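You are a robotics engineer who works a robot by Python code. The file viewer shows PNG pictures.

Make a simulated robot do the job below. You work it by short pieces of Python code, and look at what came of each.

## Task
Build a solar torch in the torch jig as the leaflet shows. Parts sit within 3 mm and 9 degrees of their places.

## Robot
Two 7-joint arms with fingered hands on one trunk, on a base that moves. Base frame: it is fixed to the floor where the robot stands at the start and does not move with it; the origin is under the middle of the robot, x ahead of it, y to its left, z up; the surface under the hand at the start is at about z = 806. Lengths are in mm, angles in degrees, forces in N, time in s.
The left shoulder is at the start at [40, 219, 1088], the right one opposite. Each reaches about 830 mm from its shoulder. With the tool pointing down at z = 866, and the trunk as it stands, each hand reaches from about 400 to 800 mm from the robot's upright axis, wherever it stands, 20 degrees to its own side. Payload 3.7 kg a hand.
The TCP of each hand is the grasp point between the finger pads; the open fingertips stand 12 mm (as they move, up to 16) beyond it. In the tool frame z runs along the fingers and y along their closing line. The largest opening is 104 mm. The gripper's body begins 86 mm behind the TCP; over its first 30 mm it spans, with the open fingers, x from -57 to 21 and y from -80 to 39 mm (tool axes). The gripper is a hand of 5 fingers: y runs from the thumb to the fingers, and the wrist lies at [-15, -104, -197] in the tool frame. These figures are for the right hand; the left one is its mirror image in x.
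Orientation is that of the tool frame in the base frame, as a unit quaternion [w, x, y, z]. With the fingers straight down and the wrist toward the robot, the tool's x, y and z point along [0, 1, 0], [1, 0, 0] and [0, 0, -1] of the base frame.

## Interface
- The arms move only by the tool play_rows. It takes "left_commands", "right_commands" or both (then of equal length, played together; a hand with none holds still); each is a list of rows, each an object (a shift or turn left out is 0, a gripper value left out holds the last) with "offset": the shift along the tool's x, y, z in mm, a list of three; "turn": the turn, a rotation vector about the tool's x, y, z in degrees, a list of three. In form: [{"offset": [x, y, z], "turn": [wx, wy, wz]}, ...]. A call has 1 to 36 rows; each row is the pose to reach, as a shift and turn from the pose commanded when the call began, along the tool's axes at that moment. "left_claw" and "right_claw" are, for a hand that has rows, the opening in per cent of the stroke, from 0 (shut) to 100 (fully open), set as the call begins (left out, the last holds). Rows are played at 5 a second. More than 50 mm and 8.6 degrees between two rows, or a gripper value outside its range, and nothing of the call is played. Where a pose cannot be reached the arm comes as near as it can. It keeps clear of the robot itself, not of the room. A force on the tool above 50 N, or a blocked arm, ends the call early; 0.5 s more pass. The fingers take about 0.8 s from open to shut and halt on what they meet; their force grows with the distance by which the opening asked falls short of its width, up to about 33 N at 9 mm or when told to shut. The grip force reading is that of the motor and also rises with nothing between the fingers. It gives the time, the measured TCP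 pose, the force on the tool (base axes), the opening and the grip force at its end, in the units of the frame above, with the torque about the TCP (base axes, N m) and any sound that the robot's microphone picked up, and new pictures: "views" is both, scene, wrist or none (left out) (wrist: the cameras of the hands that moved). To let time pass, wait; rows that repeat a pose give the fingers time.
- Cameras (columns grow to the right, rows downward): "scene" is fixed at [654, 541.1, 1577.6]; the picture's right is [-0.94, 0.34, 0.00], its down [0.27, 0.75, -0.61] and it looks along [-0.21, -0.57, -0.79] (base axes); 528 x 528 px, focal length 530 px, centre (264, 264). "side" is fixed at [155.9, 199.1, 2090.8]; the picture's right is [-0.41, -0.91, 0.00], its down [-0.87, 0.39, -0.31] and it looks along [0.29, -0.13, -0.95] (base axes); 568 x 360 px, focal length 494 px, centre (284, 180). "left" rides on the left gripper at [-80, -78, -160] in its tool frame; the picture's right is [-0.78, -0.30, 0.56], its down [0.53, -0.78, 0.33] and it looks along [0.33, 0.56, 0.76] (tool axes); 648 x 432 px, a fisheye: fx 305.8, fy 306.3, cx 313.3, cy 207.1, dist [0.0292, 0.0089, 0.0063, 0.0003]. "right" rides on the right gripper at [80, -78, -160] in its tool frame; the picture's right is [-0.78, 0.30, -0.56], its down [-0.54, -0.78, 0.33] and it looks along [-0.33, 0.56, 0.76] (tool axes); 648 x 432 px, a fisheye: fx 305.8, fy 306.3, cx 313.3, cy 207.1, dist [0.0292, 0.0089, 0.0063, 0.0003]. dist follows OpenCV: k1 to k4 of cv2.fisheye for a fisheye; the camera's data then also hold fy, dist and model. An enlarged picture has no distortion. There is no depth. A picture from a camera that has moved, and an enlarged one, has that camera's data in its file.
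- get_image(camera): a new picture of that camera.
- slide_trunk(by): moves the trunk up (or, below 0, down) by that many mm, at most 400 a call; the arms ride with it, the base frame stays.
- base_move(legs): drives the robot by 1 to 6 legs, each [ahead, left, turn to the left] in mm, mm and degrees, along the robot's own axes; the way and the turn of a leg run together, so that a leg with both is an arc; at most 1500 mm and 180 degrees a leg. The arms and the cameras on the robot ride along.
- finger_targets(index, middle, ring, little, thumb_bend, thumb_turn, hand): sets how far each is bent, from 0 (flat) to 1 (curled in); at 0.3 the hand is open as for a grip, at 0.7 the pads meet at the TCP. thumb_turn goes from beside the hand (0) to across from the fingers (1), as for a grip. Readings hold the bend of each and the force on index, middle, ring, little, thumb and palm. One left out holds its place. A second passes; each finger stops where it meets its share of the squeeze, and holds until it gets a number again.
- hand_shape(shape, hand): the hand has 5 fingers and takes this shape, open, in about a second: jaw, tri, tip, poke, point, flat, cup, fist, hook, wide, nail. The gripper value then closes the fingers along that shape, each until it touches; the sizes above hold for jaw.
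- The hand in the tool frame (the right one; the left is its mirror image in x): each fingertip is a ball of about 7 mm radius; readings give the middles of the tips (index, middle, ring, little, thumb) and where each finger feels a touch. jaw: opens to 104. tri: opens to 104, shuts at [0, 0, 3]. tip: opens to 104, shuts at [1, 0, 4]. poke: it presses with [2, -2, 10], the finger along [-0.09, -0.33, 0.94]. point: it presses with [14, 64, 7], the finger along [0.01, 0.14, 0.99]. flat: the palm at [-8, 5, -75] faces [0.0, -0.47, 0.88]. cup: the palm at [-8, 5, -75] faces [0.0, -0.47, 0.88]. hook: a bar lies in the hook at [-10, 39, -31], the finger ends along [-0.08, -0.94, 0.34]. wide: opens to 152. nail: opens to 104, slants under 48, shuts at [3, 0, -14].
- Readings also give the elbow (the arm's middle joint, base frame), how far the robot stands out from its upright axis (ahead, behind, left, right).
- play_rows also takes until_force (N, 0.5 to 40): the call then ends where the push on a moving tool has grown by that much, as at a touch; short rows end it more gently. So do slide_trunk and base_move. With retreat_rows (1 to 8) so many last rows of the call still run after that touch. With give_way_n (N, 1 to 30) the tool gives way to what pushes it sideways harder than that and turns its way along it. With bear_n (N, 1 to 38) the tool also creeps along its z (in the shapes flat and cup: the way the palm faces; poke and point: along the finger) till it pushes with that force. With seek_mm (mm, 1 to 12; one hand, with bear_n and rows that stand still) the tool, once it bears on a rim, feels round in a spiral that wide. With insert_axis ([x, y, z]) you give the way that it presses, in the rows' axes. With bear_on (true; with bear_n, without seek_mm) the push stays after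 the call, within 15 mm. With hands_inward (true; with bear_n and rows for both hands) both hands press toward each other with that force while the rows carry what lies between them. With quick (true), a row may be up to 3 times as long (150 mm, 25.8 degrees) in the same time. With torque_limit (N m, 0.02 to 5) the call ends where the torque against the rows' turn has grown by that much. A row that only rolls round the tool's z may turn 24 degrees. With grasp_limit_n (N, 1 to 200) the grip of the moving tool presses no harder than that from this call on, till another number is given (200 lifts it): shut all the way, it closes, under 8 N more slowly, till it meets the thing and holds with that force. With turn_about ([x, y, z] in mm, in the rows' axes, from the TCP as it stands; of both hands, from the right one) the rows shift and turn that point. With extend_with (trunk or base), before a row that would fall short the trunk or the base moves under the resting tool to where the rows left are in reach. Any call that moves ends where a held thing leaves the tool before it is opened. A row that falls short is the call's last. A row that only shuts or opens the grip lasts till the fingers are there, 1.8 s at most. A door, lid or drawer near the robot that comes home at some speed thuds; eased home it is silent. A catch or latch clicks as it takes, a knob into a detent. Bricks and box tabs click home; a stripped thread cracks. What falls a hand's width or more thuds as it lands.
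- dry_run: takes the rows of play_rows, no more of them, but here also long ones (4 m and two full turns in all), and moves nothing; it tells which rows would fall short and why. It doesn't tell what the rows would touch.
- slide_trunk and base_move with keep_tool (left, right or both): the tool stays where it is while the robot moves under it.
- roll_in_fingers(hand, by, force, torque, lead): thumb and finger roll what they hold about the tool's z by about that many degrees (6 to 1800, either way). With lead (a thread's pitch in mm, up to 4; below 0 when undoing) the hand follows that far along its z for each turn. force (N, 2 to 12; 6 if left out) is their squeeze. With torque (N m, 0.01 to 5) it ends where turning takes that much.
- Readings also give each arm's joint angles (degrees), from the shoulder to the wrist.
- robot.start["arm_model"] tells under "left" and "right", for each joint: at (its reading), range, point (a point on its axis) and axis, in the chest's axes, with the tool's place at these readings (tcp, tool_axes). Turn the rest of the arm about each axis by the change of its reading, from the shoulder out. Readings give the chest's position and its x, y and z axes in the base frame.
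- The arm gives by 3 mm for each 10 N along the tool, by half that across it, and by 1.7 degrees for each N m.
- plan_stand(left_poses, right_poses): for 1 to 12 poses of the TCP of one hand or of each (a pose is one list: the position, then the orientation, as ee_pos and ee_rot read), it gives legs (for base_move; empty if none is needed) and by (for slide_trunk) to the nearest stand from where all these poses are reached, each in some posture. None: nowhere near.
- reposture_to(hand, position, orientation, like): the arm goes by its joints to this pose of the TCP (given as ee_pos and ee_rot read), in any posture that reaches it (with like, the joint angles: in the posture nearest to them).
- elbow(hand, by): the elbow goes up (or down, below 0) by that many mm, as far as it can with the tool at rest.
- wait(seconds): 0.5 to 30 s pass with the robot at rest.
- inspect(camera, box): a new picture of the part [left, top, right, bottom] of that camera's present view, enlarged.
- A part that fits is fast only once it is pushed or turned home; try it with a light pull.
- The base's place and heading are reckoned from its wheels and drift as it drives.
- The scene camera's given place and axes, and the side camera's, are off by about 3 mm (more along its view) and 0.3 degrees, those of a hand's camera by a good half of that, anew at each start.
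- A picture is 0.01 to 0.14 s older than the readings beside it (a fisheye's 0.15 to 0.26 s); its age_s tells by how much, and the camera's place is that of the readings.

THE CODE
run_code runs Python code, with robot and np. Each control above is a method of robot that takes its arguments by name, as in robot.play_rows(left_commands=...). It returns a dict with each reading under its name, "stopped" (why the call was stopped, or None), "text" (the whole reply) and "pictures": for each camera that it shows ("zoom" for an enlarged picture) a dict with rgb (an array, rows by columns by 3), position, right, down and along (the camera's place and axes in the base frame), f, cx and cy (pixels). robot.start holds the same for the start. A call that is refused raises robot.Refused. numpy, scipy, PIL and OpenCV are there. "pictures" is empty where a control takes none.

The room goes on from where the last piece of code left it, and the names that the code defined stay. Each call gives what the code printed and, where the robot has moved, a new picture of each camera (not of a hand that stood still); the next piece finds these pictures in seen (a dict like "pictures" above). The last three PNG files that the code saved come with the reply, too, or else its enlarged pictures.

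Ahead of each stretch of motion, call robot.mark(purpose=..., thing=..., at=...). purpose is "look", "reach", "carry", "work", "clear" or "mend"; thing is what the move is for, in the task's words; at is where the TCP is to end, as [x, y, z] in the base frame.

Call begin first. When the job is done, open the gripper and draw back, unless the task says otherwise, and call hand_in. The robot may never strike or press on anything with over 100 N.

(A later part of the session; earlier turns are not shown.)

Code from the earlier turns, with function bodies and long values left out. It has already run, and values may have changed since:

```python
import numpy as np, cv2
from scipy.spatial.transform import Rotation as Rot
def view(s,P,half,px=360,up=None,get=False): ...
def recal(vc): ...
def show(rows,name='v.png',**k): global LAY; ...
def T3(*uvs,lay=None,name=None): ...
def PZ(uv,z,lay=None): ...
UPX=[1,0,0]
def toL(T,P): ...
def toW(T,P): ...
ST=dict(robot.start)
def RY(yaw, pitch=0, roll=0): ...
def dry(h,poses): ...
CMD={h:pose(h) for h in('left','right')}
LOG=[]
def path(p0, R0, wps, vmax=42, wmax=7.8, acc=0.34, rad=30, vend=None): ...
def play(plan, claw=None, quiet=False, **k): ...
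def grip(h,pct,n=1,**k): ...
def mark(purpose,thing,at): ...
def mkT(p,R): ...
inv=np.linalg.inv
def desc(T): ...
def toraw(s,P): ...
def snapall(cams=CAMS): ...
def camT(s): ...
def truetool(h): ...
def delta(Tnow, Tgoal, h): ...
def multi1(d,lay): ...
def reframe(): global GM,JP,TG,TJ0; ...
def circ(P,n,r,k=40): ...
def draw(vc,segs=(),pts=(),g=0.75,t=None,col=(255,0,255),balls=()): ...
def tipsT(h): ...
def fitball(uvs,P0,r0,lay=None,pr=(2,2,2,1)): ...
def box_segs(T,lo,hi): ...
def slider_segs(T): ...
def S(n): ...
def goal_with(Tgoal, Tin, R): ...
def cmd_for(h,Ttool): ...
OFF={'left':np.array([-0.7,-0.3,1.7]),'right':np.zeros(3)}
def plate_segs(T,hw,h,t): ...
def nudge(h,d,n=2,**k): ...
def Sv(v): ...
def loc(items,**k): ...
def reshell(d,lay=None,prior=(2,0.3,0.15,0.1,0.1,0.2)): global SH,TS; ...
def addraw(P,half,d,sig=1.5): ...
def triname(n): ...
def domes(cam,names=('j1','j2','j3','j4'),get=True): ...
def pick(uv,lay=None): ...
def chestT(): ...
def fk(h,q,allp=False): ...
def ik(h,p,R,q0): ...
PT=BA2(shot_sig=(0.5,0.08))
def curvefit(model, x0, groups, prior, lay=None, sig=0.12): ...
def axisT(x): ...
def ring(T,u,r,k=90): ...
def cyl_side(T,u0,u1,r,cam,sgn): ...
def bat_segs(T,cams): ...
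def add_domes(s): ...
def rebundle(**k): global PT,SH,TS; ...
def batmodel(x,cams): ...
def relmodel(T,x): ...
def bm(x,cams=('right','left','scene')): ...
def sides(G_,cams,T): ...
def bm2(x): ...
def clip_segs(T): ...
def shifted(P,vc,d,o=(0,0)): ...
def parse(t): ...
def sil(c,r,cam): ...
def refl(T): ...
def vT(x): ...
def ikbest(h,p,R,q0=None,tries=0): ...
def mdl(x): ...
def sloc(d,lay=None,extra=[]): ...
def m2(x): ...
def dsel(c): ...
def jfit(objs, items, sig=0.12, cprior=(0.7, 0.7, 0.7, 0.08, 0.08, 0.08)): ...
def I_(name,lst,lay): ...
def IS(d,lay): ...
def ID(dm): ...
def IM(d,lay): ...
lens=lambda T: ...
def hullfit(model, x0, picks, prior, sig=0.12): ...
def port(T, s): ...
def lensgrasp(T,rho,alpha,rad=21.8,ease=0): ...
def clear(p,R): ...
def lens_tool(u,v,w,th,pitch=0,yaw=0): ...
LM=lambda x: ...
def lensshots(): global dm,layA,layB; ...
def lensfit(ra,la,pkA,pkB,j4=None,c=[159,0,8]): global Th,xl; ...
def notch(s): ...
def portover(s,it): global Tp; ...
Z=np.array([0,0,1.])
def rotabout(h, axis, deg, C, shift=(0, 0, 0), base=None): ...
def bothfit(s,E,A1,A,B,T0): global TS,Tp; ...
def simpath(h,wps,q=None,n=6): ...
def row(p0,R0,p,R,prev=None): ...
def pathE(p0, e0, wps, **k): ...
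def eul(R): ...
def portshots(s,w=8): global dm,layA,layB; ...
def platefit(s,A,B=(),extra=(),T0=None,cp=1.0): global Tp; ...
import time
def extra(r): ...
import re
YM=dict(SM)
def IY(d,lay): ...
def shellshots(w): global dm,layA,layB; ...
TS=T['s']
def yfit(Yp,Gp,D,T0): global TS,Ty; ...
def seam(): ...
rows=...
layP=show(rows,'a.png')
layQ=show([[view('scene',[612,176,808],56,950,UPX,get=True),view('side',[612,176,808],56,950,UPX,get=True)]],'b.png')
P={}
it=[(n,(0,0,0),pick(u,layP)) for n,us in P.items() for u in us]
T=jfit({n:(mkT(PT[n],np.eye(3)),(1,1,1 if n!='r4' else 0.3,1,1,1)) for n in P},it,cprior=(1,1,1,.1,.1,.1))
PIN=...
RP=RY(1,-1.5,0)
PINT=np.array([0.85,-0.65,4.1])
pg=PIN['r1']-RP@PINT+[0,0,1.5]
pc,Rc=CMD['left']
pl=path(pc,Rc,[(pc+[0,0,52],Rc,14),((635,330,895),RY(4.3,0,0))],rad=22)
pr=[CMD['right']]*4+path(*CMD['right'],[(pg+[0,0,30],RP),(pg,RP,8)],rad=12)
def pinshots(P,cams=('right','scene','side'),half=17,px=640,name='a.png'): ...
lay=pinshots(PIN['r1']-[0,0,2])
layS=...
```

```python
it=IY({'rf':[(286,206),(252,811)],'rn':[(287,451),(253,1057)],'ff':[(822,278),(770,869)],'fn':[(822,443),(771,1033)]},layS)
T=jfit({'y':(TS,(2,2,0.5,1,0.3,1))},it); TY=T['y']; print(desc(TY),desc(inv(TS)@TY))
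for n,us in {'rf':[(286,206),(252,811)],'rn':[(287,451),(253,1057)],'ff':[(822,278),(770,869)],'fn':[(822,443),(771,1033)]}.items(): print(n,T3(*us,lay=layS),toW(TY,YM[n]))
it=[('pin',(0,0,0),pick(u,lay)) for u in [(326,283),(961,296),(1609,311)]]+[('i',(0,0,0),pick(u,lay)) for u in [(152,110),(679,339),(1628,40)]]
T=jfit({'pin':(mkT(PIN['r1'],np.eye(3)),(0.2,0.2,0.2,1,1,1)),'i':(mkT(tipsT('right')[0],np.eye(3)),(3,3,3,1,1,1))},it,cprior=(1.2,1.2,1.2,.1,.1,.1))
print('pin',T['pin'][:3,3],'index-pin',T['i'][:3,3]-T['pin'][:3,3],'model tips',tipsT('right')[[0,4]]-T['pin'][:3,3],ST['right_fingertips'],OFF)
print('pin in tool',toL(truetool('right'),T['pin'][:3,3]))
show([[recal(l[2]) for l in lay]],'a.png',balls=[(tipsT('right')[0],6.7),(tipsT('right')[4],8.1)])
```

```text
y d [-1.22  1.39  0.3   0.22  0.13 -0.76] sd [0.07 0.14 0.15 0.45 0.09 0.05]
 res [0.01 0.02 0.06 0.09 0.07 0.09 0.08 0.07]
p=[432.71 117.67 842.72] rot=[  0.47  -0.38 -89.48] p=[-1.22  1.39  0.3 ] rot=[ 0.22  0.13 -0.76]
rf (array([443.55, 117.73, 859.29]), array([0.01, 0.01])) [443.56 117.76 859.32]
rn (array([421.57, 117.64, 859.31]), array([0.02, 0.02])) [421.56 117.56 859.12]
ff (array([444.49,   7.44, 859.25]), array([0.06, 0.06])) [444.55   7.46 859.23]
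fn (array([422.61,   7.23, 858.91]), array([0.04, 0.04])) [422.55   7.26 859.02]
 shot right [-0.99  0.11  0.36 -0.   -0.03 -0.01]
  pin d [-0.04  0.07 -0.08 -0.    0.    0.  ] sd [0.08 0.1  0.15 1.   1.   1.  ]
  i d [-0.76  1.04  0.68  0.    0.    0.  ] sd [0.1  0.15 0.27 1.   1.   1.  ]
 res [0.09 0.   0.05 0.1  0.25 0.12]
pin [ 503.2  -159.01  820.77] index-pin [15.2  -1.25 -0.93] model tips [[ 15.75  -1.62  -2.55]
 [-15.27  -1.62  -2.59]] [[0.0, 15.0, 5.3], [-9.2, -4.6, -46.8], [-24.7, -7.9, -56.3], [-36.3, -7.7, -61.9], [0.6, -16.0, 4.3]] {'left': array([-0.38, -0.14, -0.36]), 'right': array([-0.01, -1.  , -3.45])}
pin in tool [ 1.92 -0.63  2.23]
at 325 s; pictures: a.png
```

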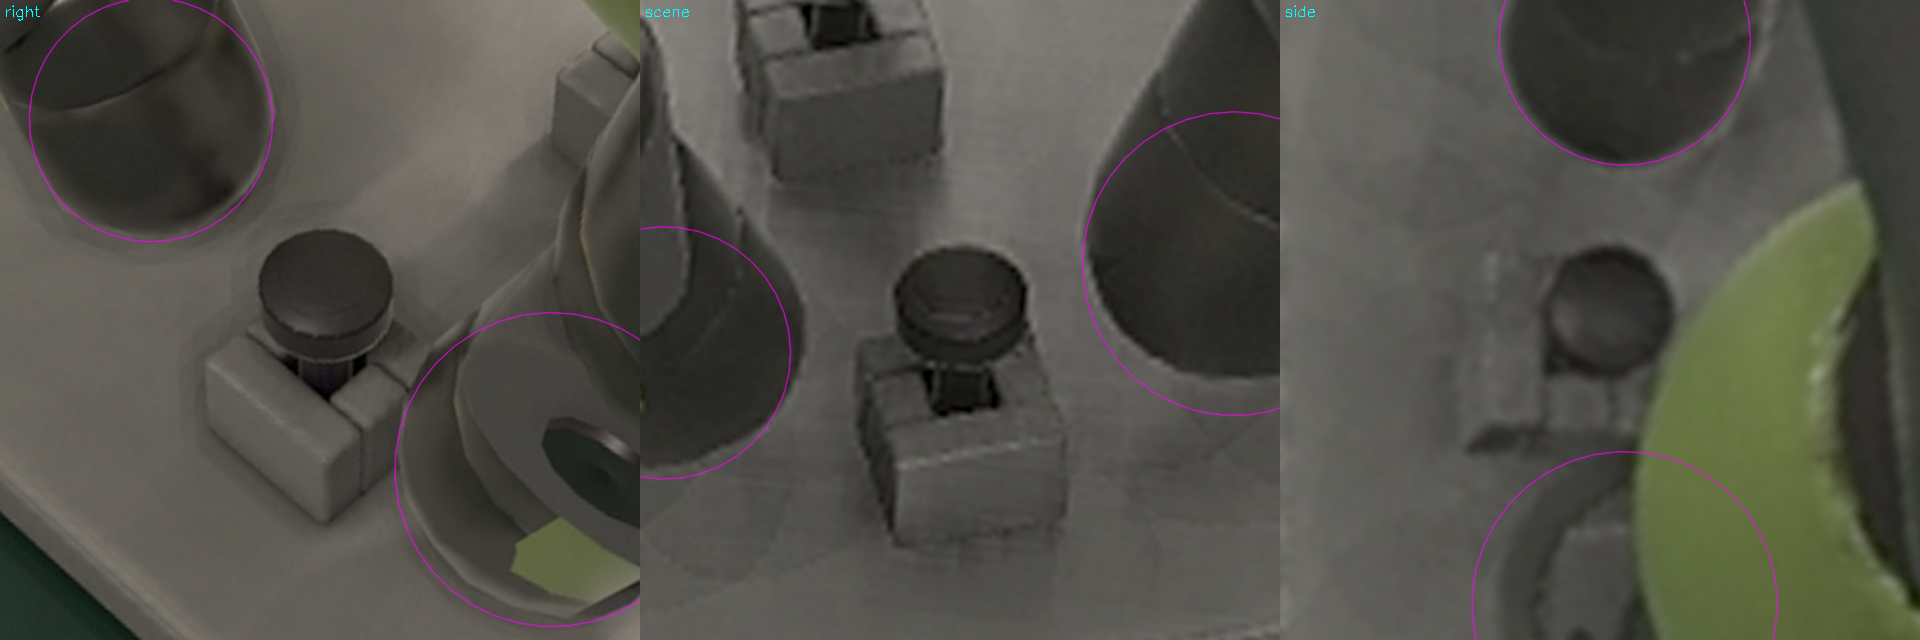

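```python
print(T3((546,467),(1224,239),lay=lay)[0]-PIN['r1'])
pg=CMD['right'][0]+[0,1.1,1.3]
r=play({'right':[(pg,RP)]})
r=grip('right',0,n=1,grasp_limit_n=4)
time.sleep(0.4)
lay=pinshots(PIN['r1']-[0,0,2])
```

```text
[-15.1   -1.38  -1.27]
right p=[ 502.9 -161.1  826.4] ypr=[ 1.13 -1.94 -0.02] F=[-0.2 -0.3  0.2] gap=11.5 grip=0.1 ff=[0.0, 0.0, 0.0, 0.0, 0.0, 0.1] err [-0.9  -2.28 -1.37]
  t 325.2 stopped: None | right joints allow a turn about the tool's z of: [120.0, -210.0]
right p=[ 503.1 -160.8  826.7] ypr=[ 1.13 -1.94 -0.02] F=[-0.5  0.1  1. ] gap=0.0 grip=4.2 ff=[4.5, 0.1, 0.0, 0.0, 4.5, 0.1] err [-0.7  -1.98 -1.07]
  t 326.3 stopped: None | left_mean force: [0.02, -0.11, 0.07] | right_mean force: [-0.02, -0.22, 0.71] | right_touch: [[0.6, 2.7, 5.8], -, -, -, [1.6, -4.4, 6.0]] | right joints allow a turn about the tool's z of: [120.0, -210.0]
at 326 s; pictures: scene, right, side, a.png
```

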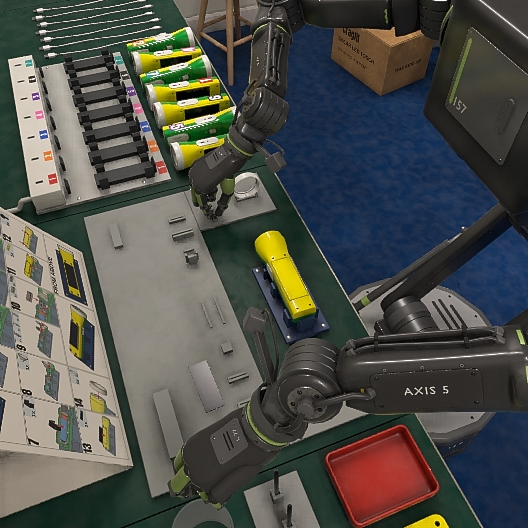

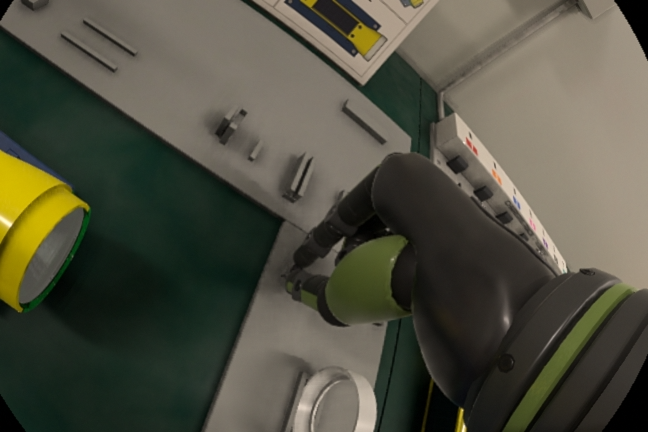

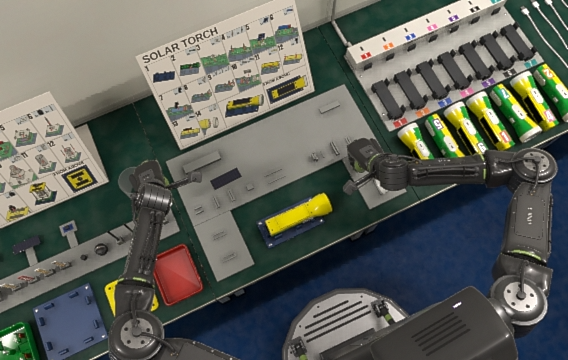

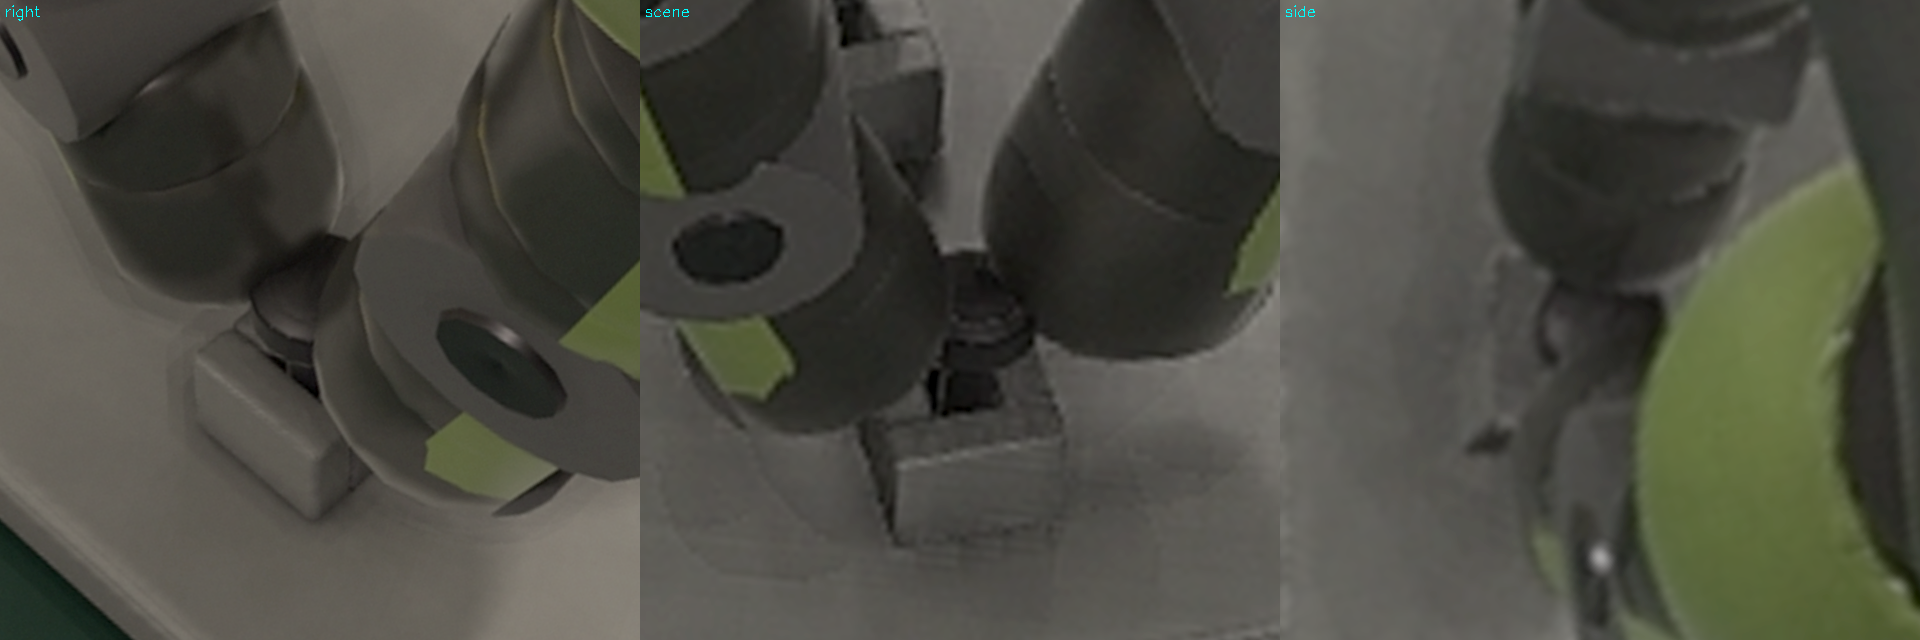

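```python
it=[('pin',(0,0,0),pick(u,lay)) for u in [(318,287),(967,303),(1600,318)]]+[('i',(0,0,0),pick(u,lay)) for u in [(220,180),(822,308),(1615,168)]]+[('t',(0,0,0),pick(u,lay)) for u in [(455,370),(1122,221)]]
T=jfit({'pin':(mkT(PIN['r1'],np.eye(3)),(0.7,0.7,0.2,1,1,1)),'i':(mkT(tipsT('right')[0],np.eye(3)),(3,3,3,1,1,1)),'t':(mkT(tipsT('right')[4],np.eye(3)),(3,3,3,1,1,1))},it,cprior=(1.2,1.2,1.2,.1,.1,.1))
print('pin',T['pin'][:3,3],'index-pin',T['i'][:3,3]-T['pin'][:3,3],'thumb-pin',T['t'][:3,3]-T['pin'][:3,3],ST['right_fingertips'],OFF)
print('pin in tool',toL(truetool('right'),T['pin'][:3,3]))
show([[recal(l[2]) for l in lay]],'a.png',balls=[(T['i'][:3,3],6.7),(T['t'][:3,3],7.4)],segs=[(T['pin'][:3,3],T['pin'][:3,3]-[0,0,14])])
```

```text
shot right [-0.85  0.52  0.85 -0.01 -0.05 -0.03]
  pin d [-0.3   0.47 -0.11  0.    0.   -0.  ] sd [0.09 0.12 0.16 1.   1.   1.  ]
  i d [-0.4   0.44 -0.69  0.   -0.    0.  ] sd [0.09 0.14 0.27 1.   1.   1.  ]
  t d [-0.77  0.7  -1.16  0.    0.    0.  ] sd [0.13 0.31 0.47 1.   1.   1.  ]
 res [0.13 0.11 0.11 0.19 0.24 0.04 0.49 0.79]
pin [ 502.94 -158.61  820.74] index-pin [ 7.91 -0.42  1.11] thumb-pin [-8.98 -1.38  1.68] [[1.1, 7.4, 4.5], [-9.1, -3.4, -52.1], [-25.2, -7.2, -58.8], [-35.8, -7.7, -64.3], [0.2, -9.1, 2.9]] {'left': array([-0.38, -0.14, -0.36]), 'right': array([-0.29, -1.72, -2.36])}
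pin in tool [ 1.93 -0.68  4.65]
at 326 s; pictures: a.png
```

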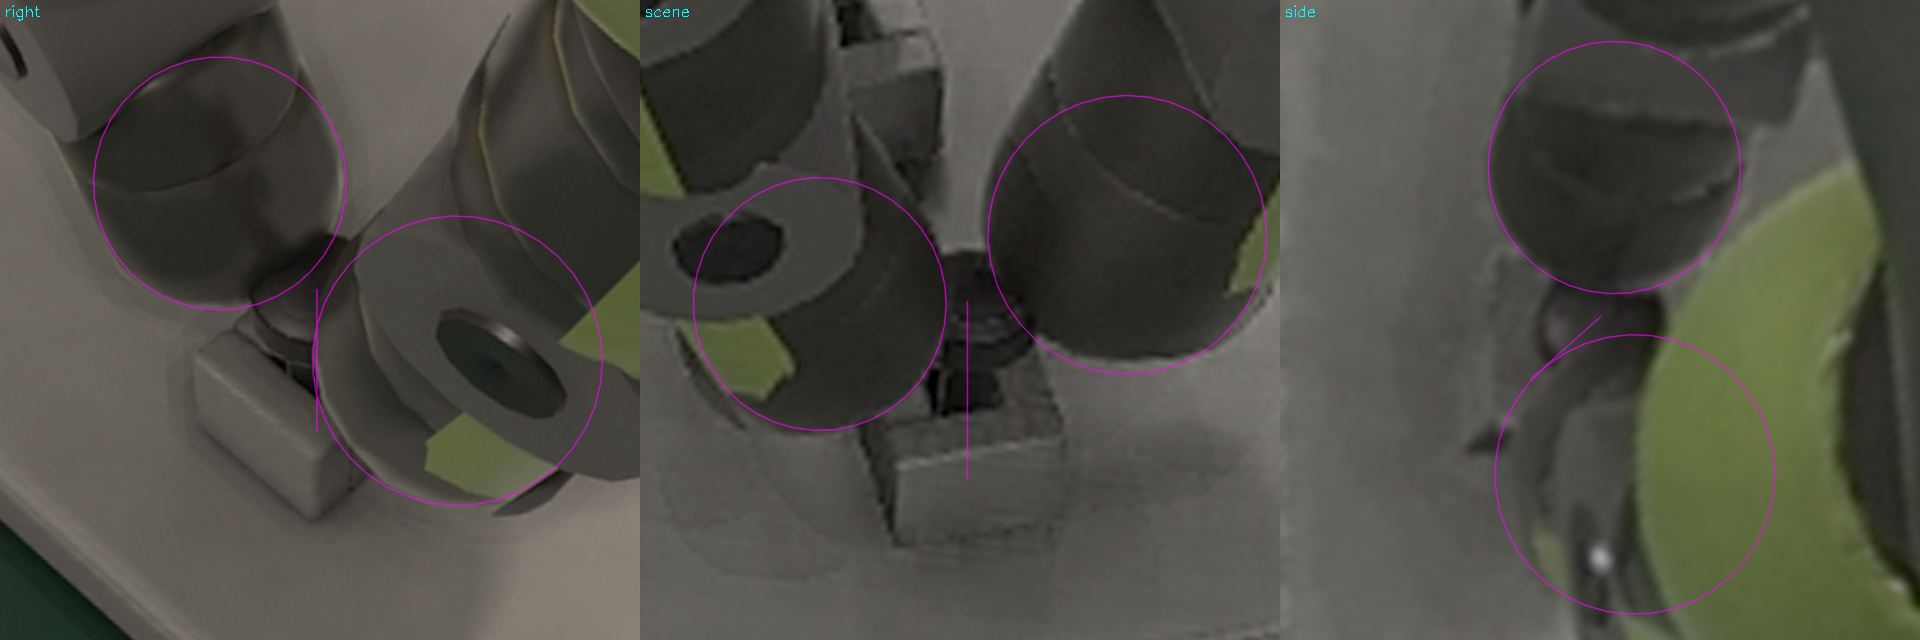

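```python
mark('carry','push pin 1',toW(TY,YM['rn'])+[0,0,14])
r=nudge('right',[0,0,5],3)
time.sleep(0.5)
lay=pinshots(PIN['r1']-[0,0,2]); print(ST['right_fingertips'])
```

```text
right p=[ 503.8 -160.3  828.8] ypr=[ 1.13 -1.78 -0.02] F=[-1.4  0.2  1.4] gap=0.0 grip=3.9 ff=[0.0, 0.1, 0.0, 0.1, 0.0, 0.0] err [ 0.   -1.48 -3.97]
  t 327.2 stopped: None | right joints allow a turn about the tool's z of: [120.0, -210.0]
[[1.6, 5.3, 4.2], [-8.3, -3.7, -54.6], [-24.5, -6.1, -62.7], [-35.6, -7.1, -66.3], [-0.5, -5.8, 1.8]]
at 327 s; pictures: scene, right, side, a.png
```

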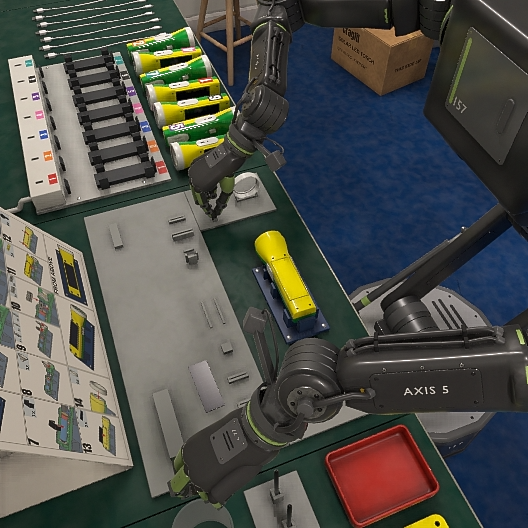

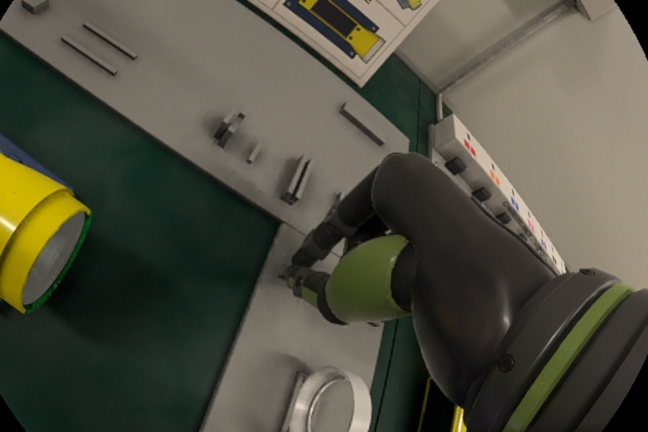

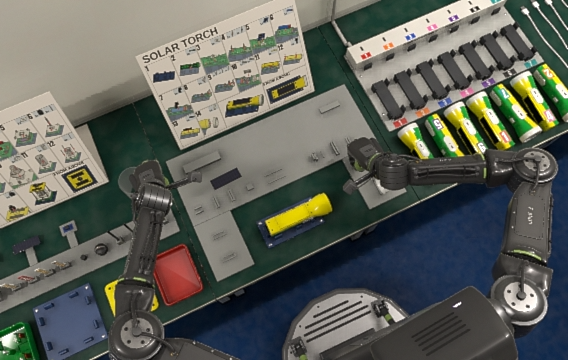

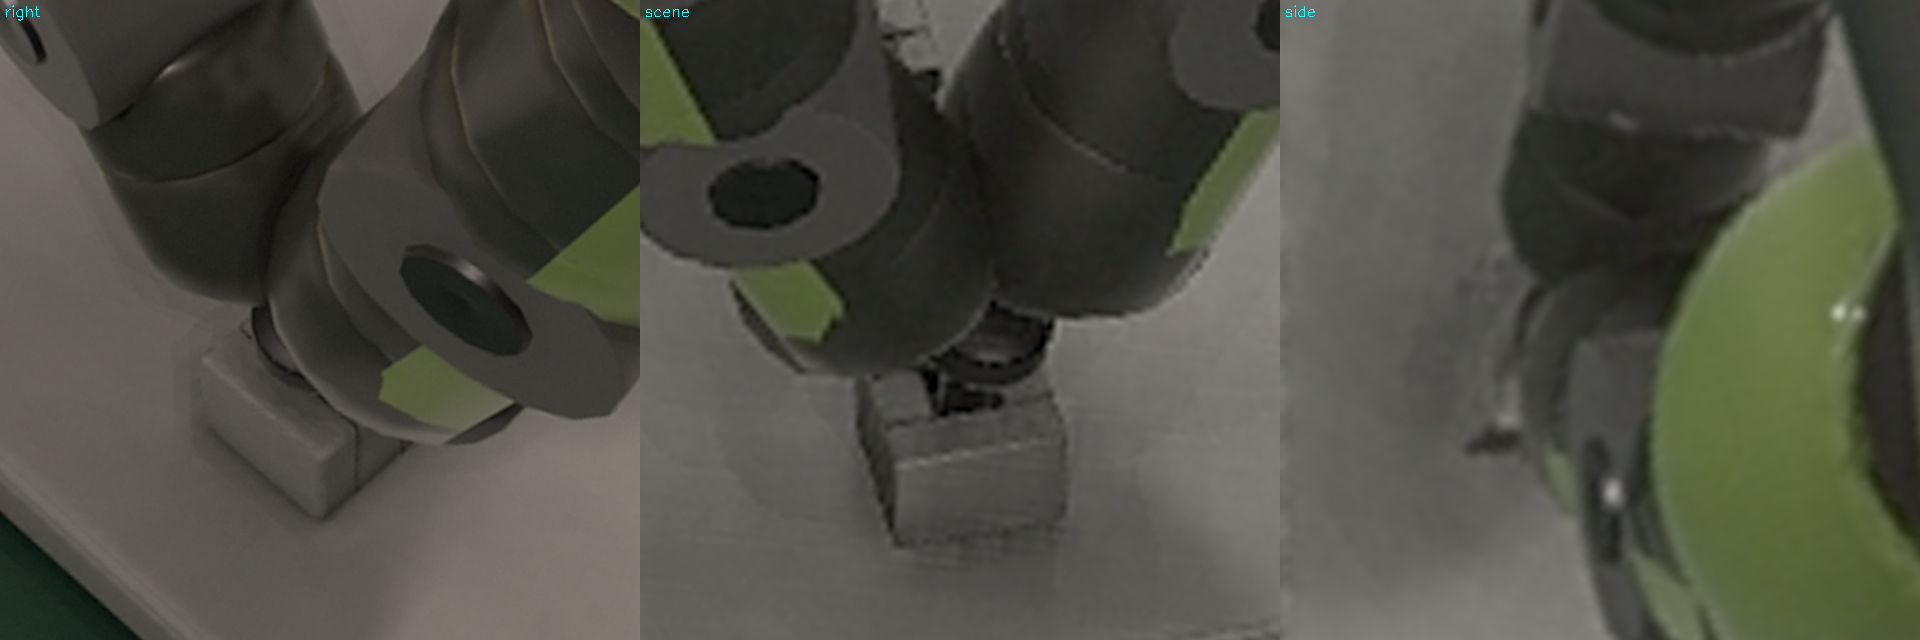

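```python
RP=RY(1,-3.3,0)
pg=CMD['right'][0]+[-0.2,0.9,-7.4]
mark('mend','push pin 1',pg)
p0,R0=CMD['right']
r=play({'right':[(p0,R0),(p0+(pg-p0)*0.25,RP),(p0+(pg-p0)*0.7,RP),(pg,RP)]},{'right':12})
time.sleep(0.4)
lay=pinshots(PIN['r1']-[0,0,2]); print(ST['right_fingertips'])
```

```text
right p=[ 504.5 -158.3  822.5] ypr=[ 1.06 -3.32 -0.11] F=[-0.1 -1.  -0.5] gap=14.9 grip=0.1 ff=[0.0, 0.0, 0.0, 0.0, 0.0, 0.0] err [ 0.9  -0.38 -2.87]
  t 328.7 stopped: None | right joints allow a turn about the tool's z of: [110.0, -210.0]
[[0.6, 12.5, 4.3], [-8.4, -4.2, -46.9], [-25.0, -7.9, -54.6], [-35.8, -8.4, -62.0], [0.4, -13.5, 1.6]]
at 329 s; pictures: scene, right, side, a.png
```

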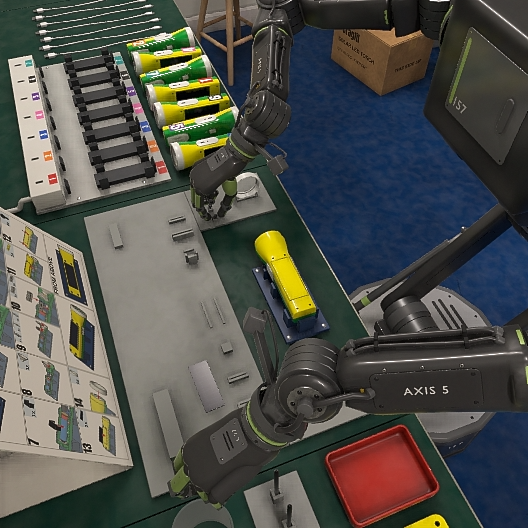

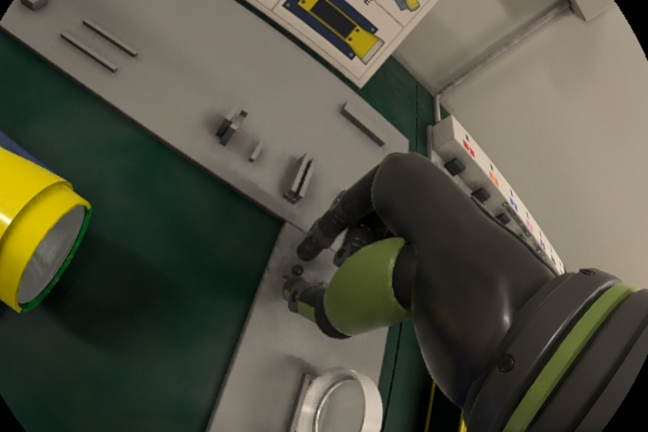

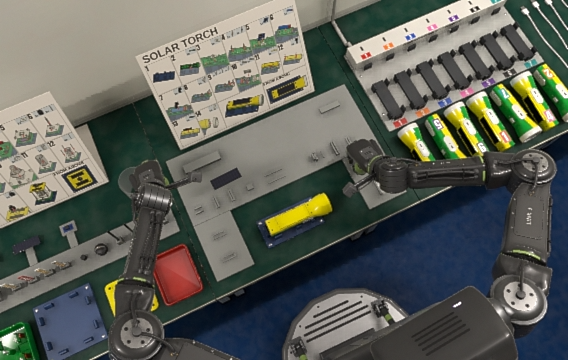

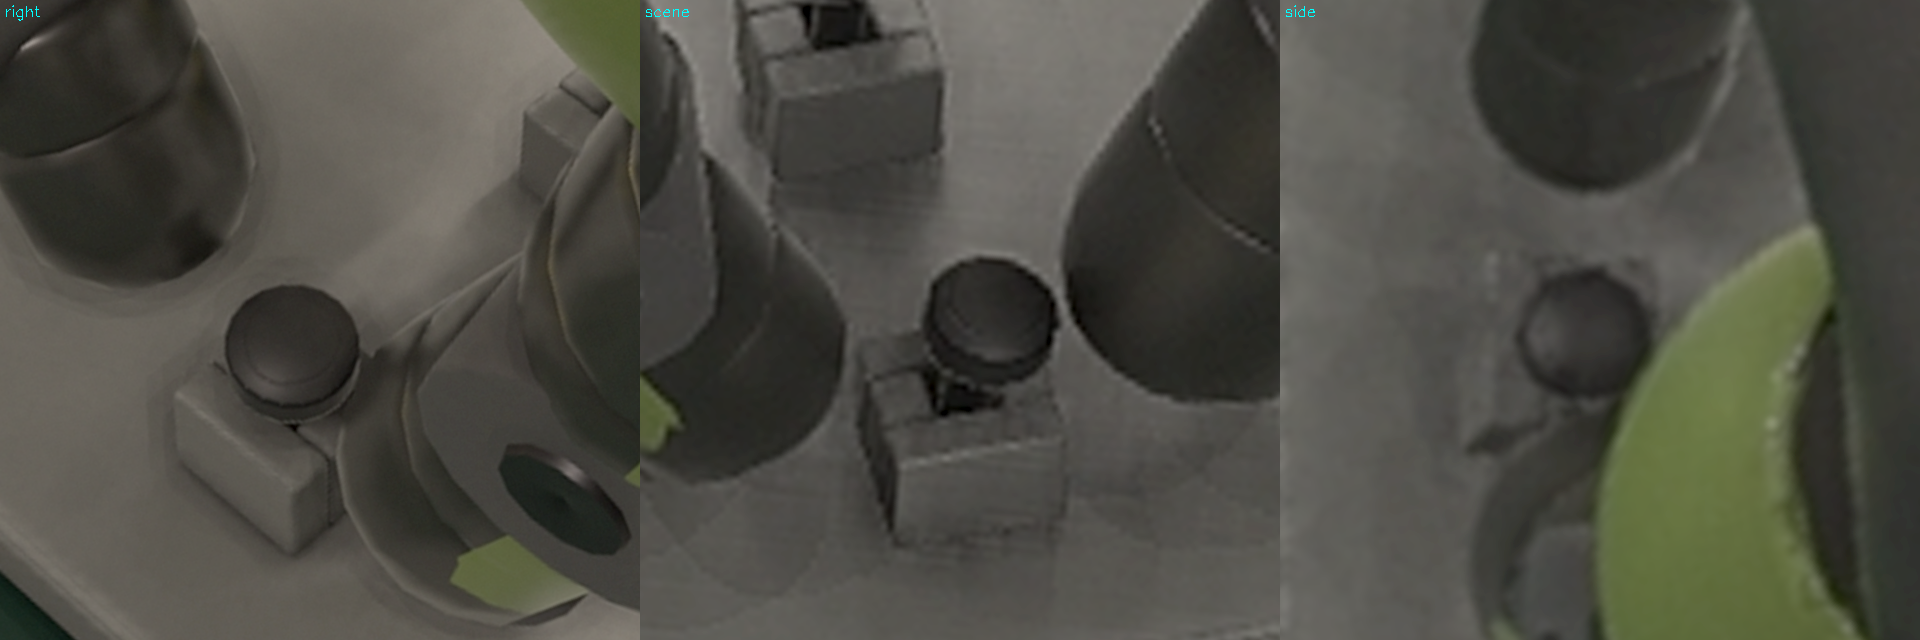

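```python
def pinfit(P0,pin,idx,th,lay,pp=(1.5,1.5,0.3)):
    it=[('pin',(0,0,0),pick(u,lay)) for u in pin]+[('i',(0,0,0),pick(u,lay)) for u in idx]+[('t',(0,0,0),pick(u,lay)) for u in th]
    T=jfit({'pin':(mkT(P0,np.eye(3)),tuple(pp)+(1,1,1)),'i':(mkT(tipsT('right')[0],np.eye(3)),(3,3,3,1,1,1)),'t':(mkT(tipsT('right')[4],np.eye(3)),(3,3,3,1,1,1))},it,cprior=(1.2,1.2,1.2,.1,.1,.1))
    P=T['pin'][:3,3]; print('pin',P,'index-pin',T['i'][:3,3]-P,'thumb-pin',T['t'][:3,3]-P,OFF['right']); print('pin in tool',toL(truetool('right'),P),'tips in tool',toL(truetool('right'),np.array([T['i'][:3,3],T['t'][:3,3]])))
    show([[recal(l[2]) for l in lay]],'a.png',balls=[(T['i'][:3,3],6.7),(T['t'][:3,3],7.4)],segs=[(P,P-[0,0,14])]); return P
Pp=pinfit(PIN['r1'],[(292,345),(991,311),(1584,333)],[(130,165),(720,355),(1594,66)],[(481,480),(1202,264)],lay)
```

```text
shot right [ 1.02  0.84  0.9  -0.01 -0.02 -0.07]
  pin d [-1.3   1.62  0.03 -0.   -0.   -0.  ] sd [0.09 0.15 0.19 1.   1.   1.  ]
  i d [-0.78 -0.21  1.67 -0.   -0.    0.  ] sd [0.1  0.16 0.32 1.   1.   1.  ]
  t d [-1.37 -0.47 -0.45  0.    0.    0.  ] sd [0.11 0.3  0.36 1.   1.   1.  ]
 res [0.21 0.04 0.16 0.69 0.55 0.13 0.21 0.22]
pin [ 501.94 -157.46  820.88] index-pin [14.67 -0.87 -0.21] thumb-pin [-12.03  -1.8   -1.14] [ 1.24 -2.55 -3.21]
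pin in tool [ 3.06 -2.91  1.11] tips in tool [[  1.91  11.7    2.15]
 [  1.5  -15.02   1.56]]
at 329 s; pictures: a.png
```

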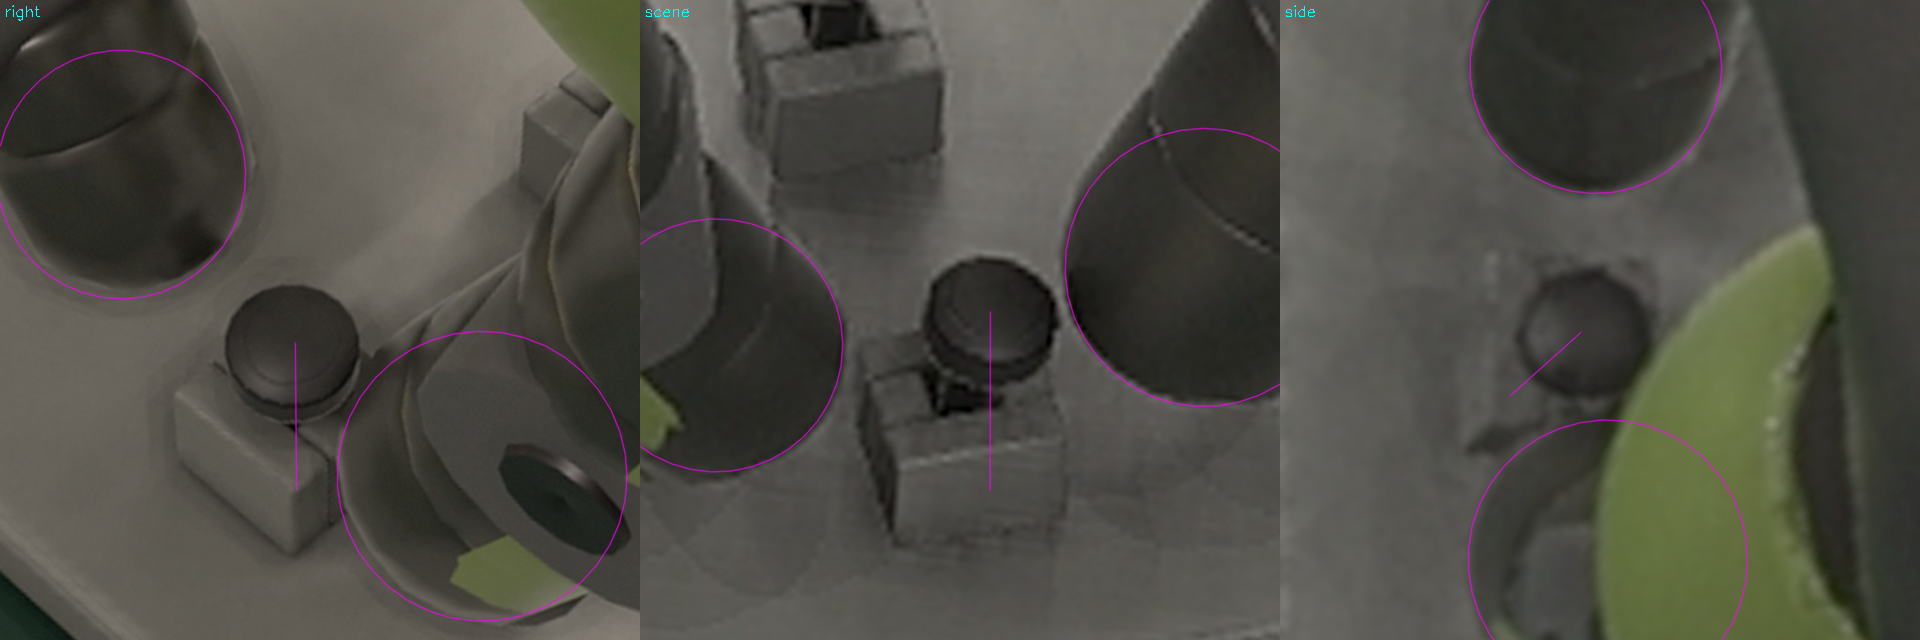

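```python
pg=CMD['right'][0]+[-0.3,1.0,-0.6]
r=play({'right':[(pg,RP)]})
r=grip('right',0,n=1,grasp_limit_n=2)
time.sleep(0.4)
lay=pinshots(PIN['r1']-[0,0,2]); print(ST['right_fingertips'])
```

```text
right p=[ 502.4 -158.9  821.4] ypr=[ 1.06 -3.4  -0.03] F=[ 0.   0.5 -0.5] gap=14.9 grip=0.0 ff=[0.0, 0.0, 0.1, 0.1, 0.0, 0.0] err [-0.9  -1.98 -3.37]
  t 329.3 stopped: None | right joints allow a turn about the tool's z of: [110.0, -220.0]
right p=[ 502.5 -158.9  821.5] ypr=[ 1.06 -3.4  -0.03] F=[-0.3  0.2  0.5] gap=5.9 grip=2.1 ff=[1.5, 0.0, 0.1, 0.0, 1.0, 0.0] err [-0.8  -1.98 -3.27]
  t 330.4 stopped: None | left_mean force: [0.02, -0.03, 0.05] | right_mean force: [0.01, -0.04, 0.17] | right_touch: [[1.2, 3.5, 4.2], -, -, -, [0.5, -4.6, 1.8]] | right joints allow a turn about the tool's z of: [110.0, -220.0]
[[1.0, 7.5, 3.8], [-9.2, -4.2, -49.0], [-25.4, -7.3, -57.0], [-37.0, -7.9, -64.0], [-0.4, -11.3, 2.7]]
at 330 s; pictures: scene, right, side, a.png
```

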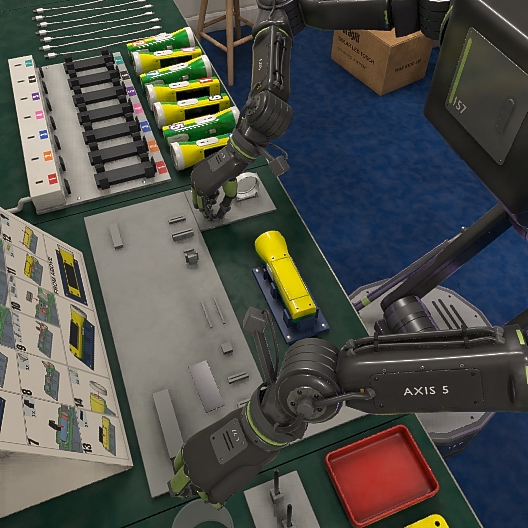

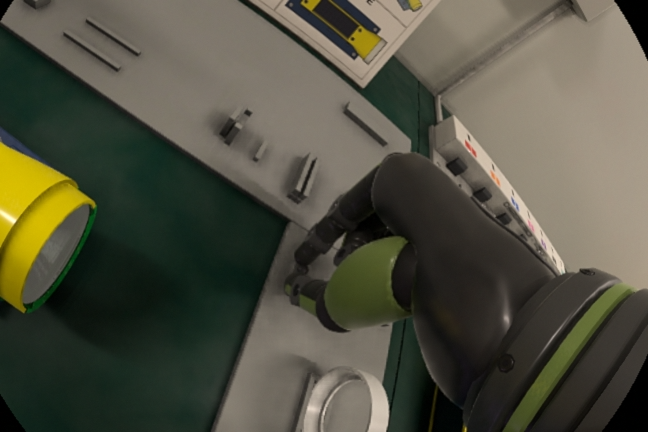

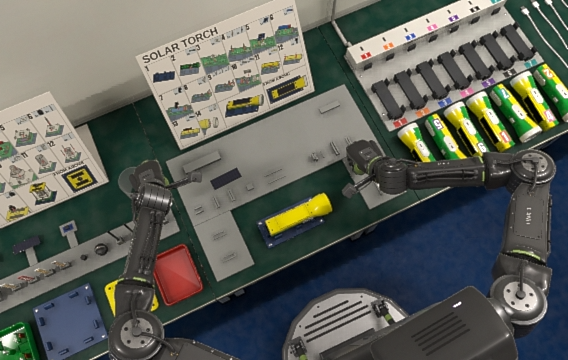

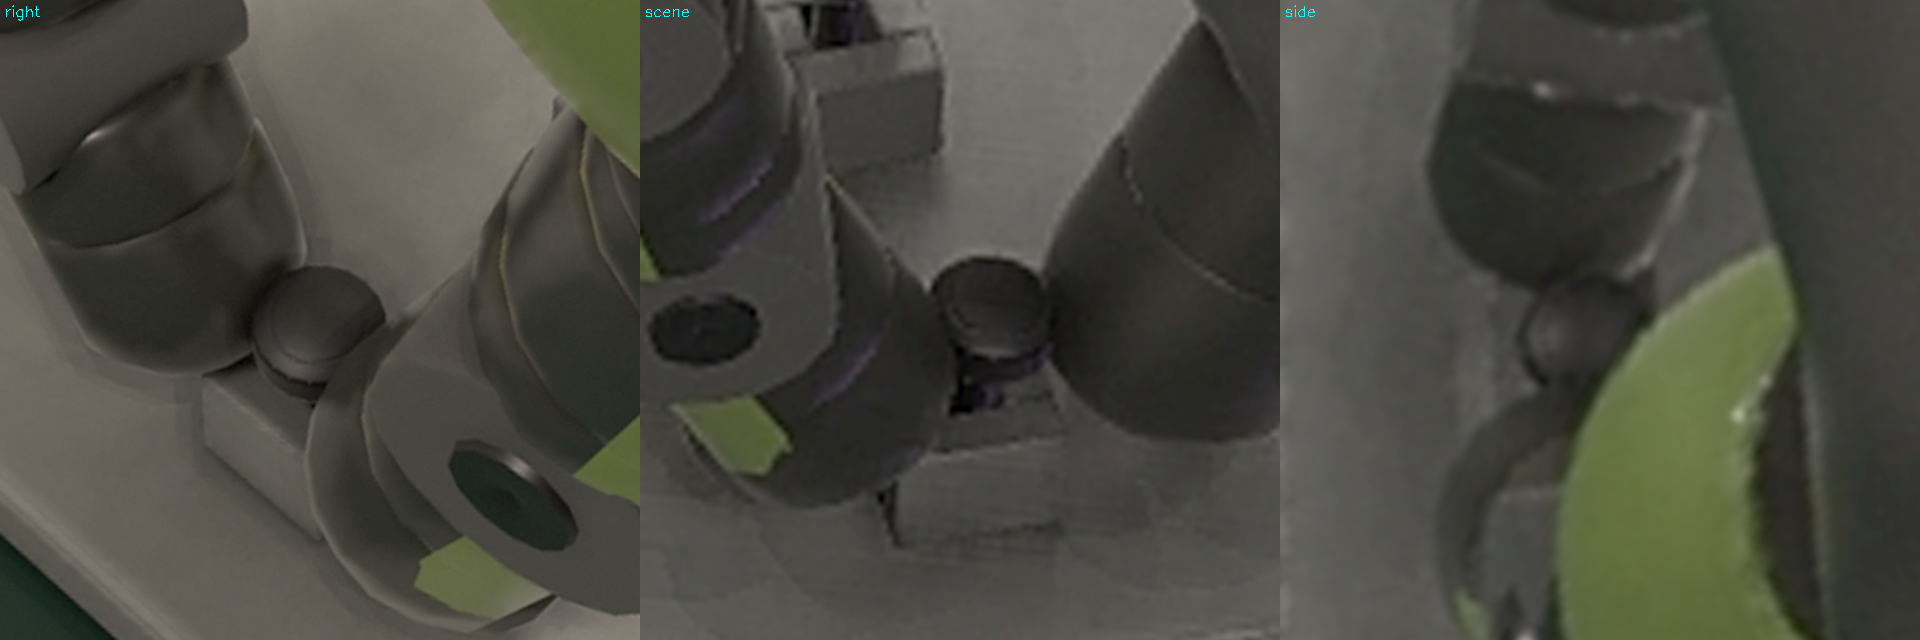

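```python
mark('carry','push pin 1',toW(TY,YM['rn'])+[0,0,14])
r=nudge('right',[0.4,-0.3,5],3)
time.sleep(0.5)
lay=pinshots(PIN['r1']+[0,0,1]); print(ST['right_fingertips'])
```

```text
right p=[ 503.7 -158.3  826.5] ypr=[ 1.06 -3.4  -0.03] F=[0.3 0.  0. ] gap=6.4 grip=2.2 ff=[1.6, 0.0, 0.1, 0.0, 1.6, 0.0] err [ 0.   -1.08 -3.27]
  t 331.7 stopped: None | right_touch: [[1.1, 1.9, 4.4], -, -, -, [-0.6, -4.4, 2.8]] | right joints allow a turn about the tool's z of: [110.0, -220.0]
[[1.0, 7.5, 3.8], [-9.0, -3.9, -50.2], [-25.3, -5.4, -59.0], [-36.4, -7.5, -65.5], [-0.3, -10.6, 2.3]]
at 332 s; pictures: scene, right, side, a.png
```

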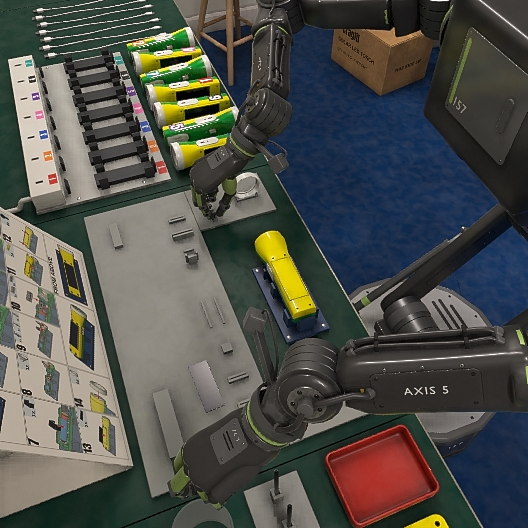

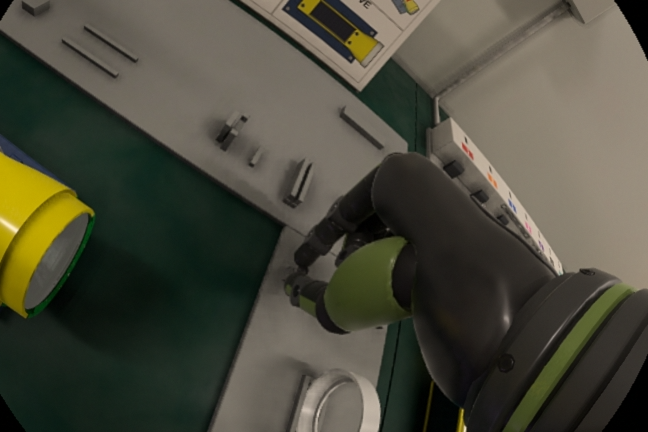

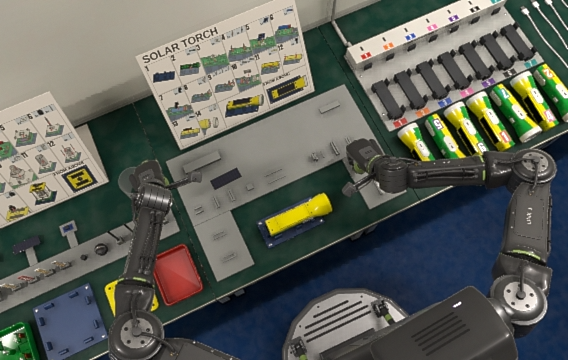

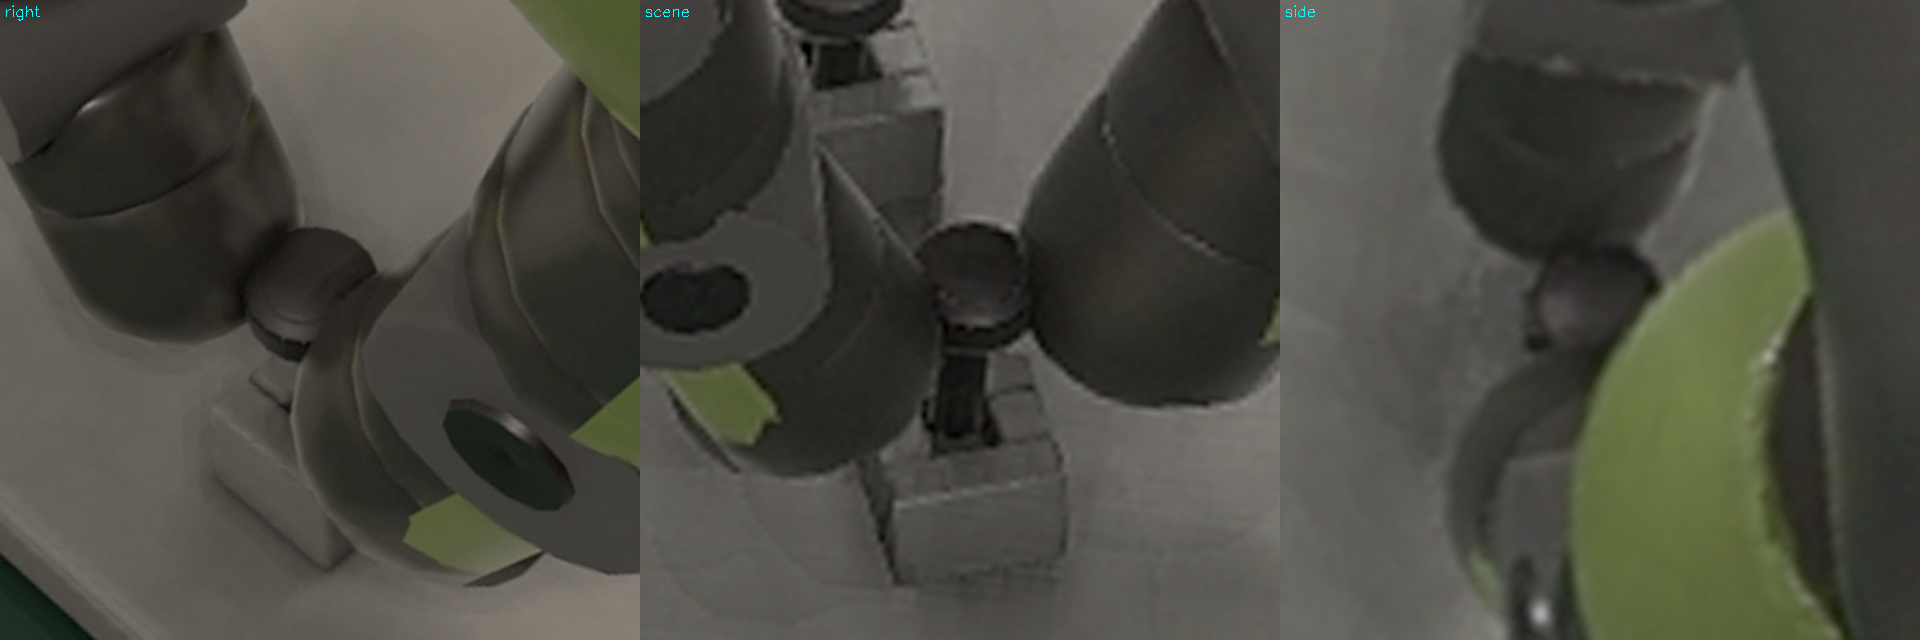

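```python
HOLE={n:toW(TY,YM[n]) for n in ('rf','rn','ff','fn')}
head=np.array([502.9,-157.7,825.9]); pc,Rc=CMD['right']
Q=Rot.from_euler('x',6,degrees=True).as_matrix()
pg=HOLE['rf']+[0,0,6+13.95]+Q@(pc-head); Rg=Q@Rc; print(pg,eul(Rg))
pr=path(pc,Rc,[(pc+[0,0.5,30],Rc,8),((490,-120,900),Rc),(pg+[0,-8,22],Rg),(pg,Rg,7)],rad=[15,35,14])
print(len(pr),dry('right',pr)[:50])
mark('carry','push pin 1',pg-[0,0,9])
r=play({'right':pr})
time.sleep(0.4)
lay=pinshots(HOLE['rf']+[0,0,11],half=19)
```

```text
[444.36 117.83 883.17] [ 0.65 -3.39  6.01]
15 every row is in reach
right fingertips at the last
right p=[442.8 117.4 880.4] ypr=[ 0.62 -3.84  5.73] F=[ 1.5 -0.3  0. ] gap=4.1 grip=1.8 ff=[1.8, 0.0, 0.0, 0.1, 1.8, 0.0] err [-1.56 -0.43 -2.77]
  t 335.1 stopped: None | right_touch: [[1.0, 2.4, 3.1], -, -, -, [1.2, -4.9, 3.3]] | right joints allow a turn about the tool's z of: [90.0, -190.0]
at 335 s; pictures: scene, right, side, a.png
```

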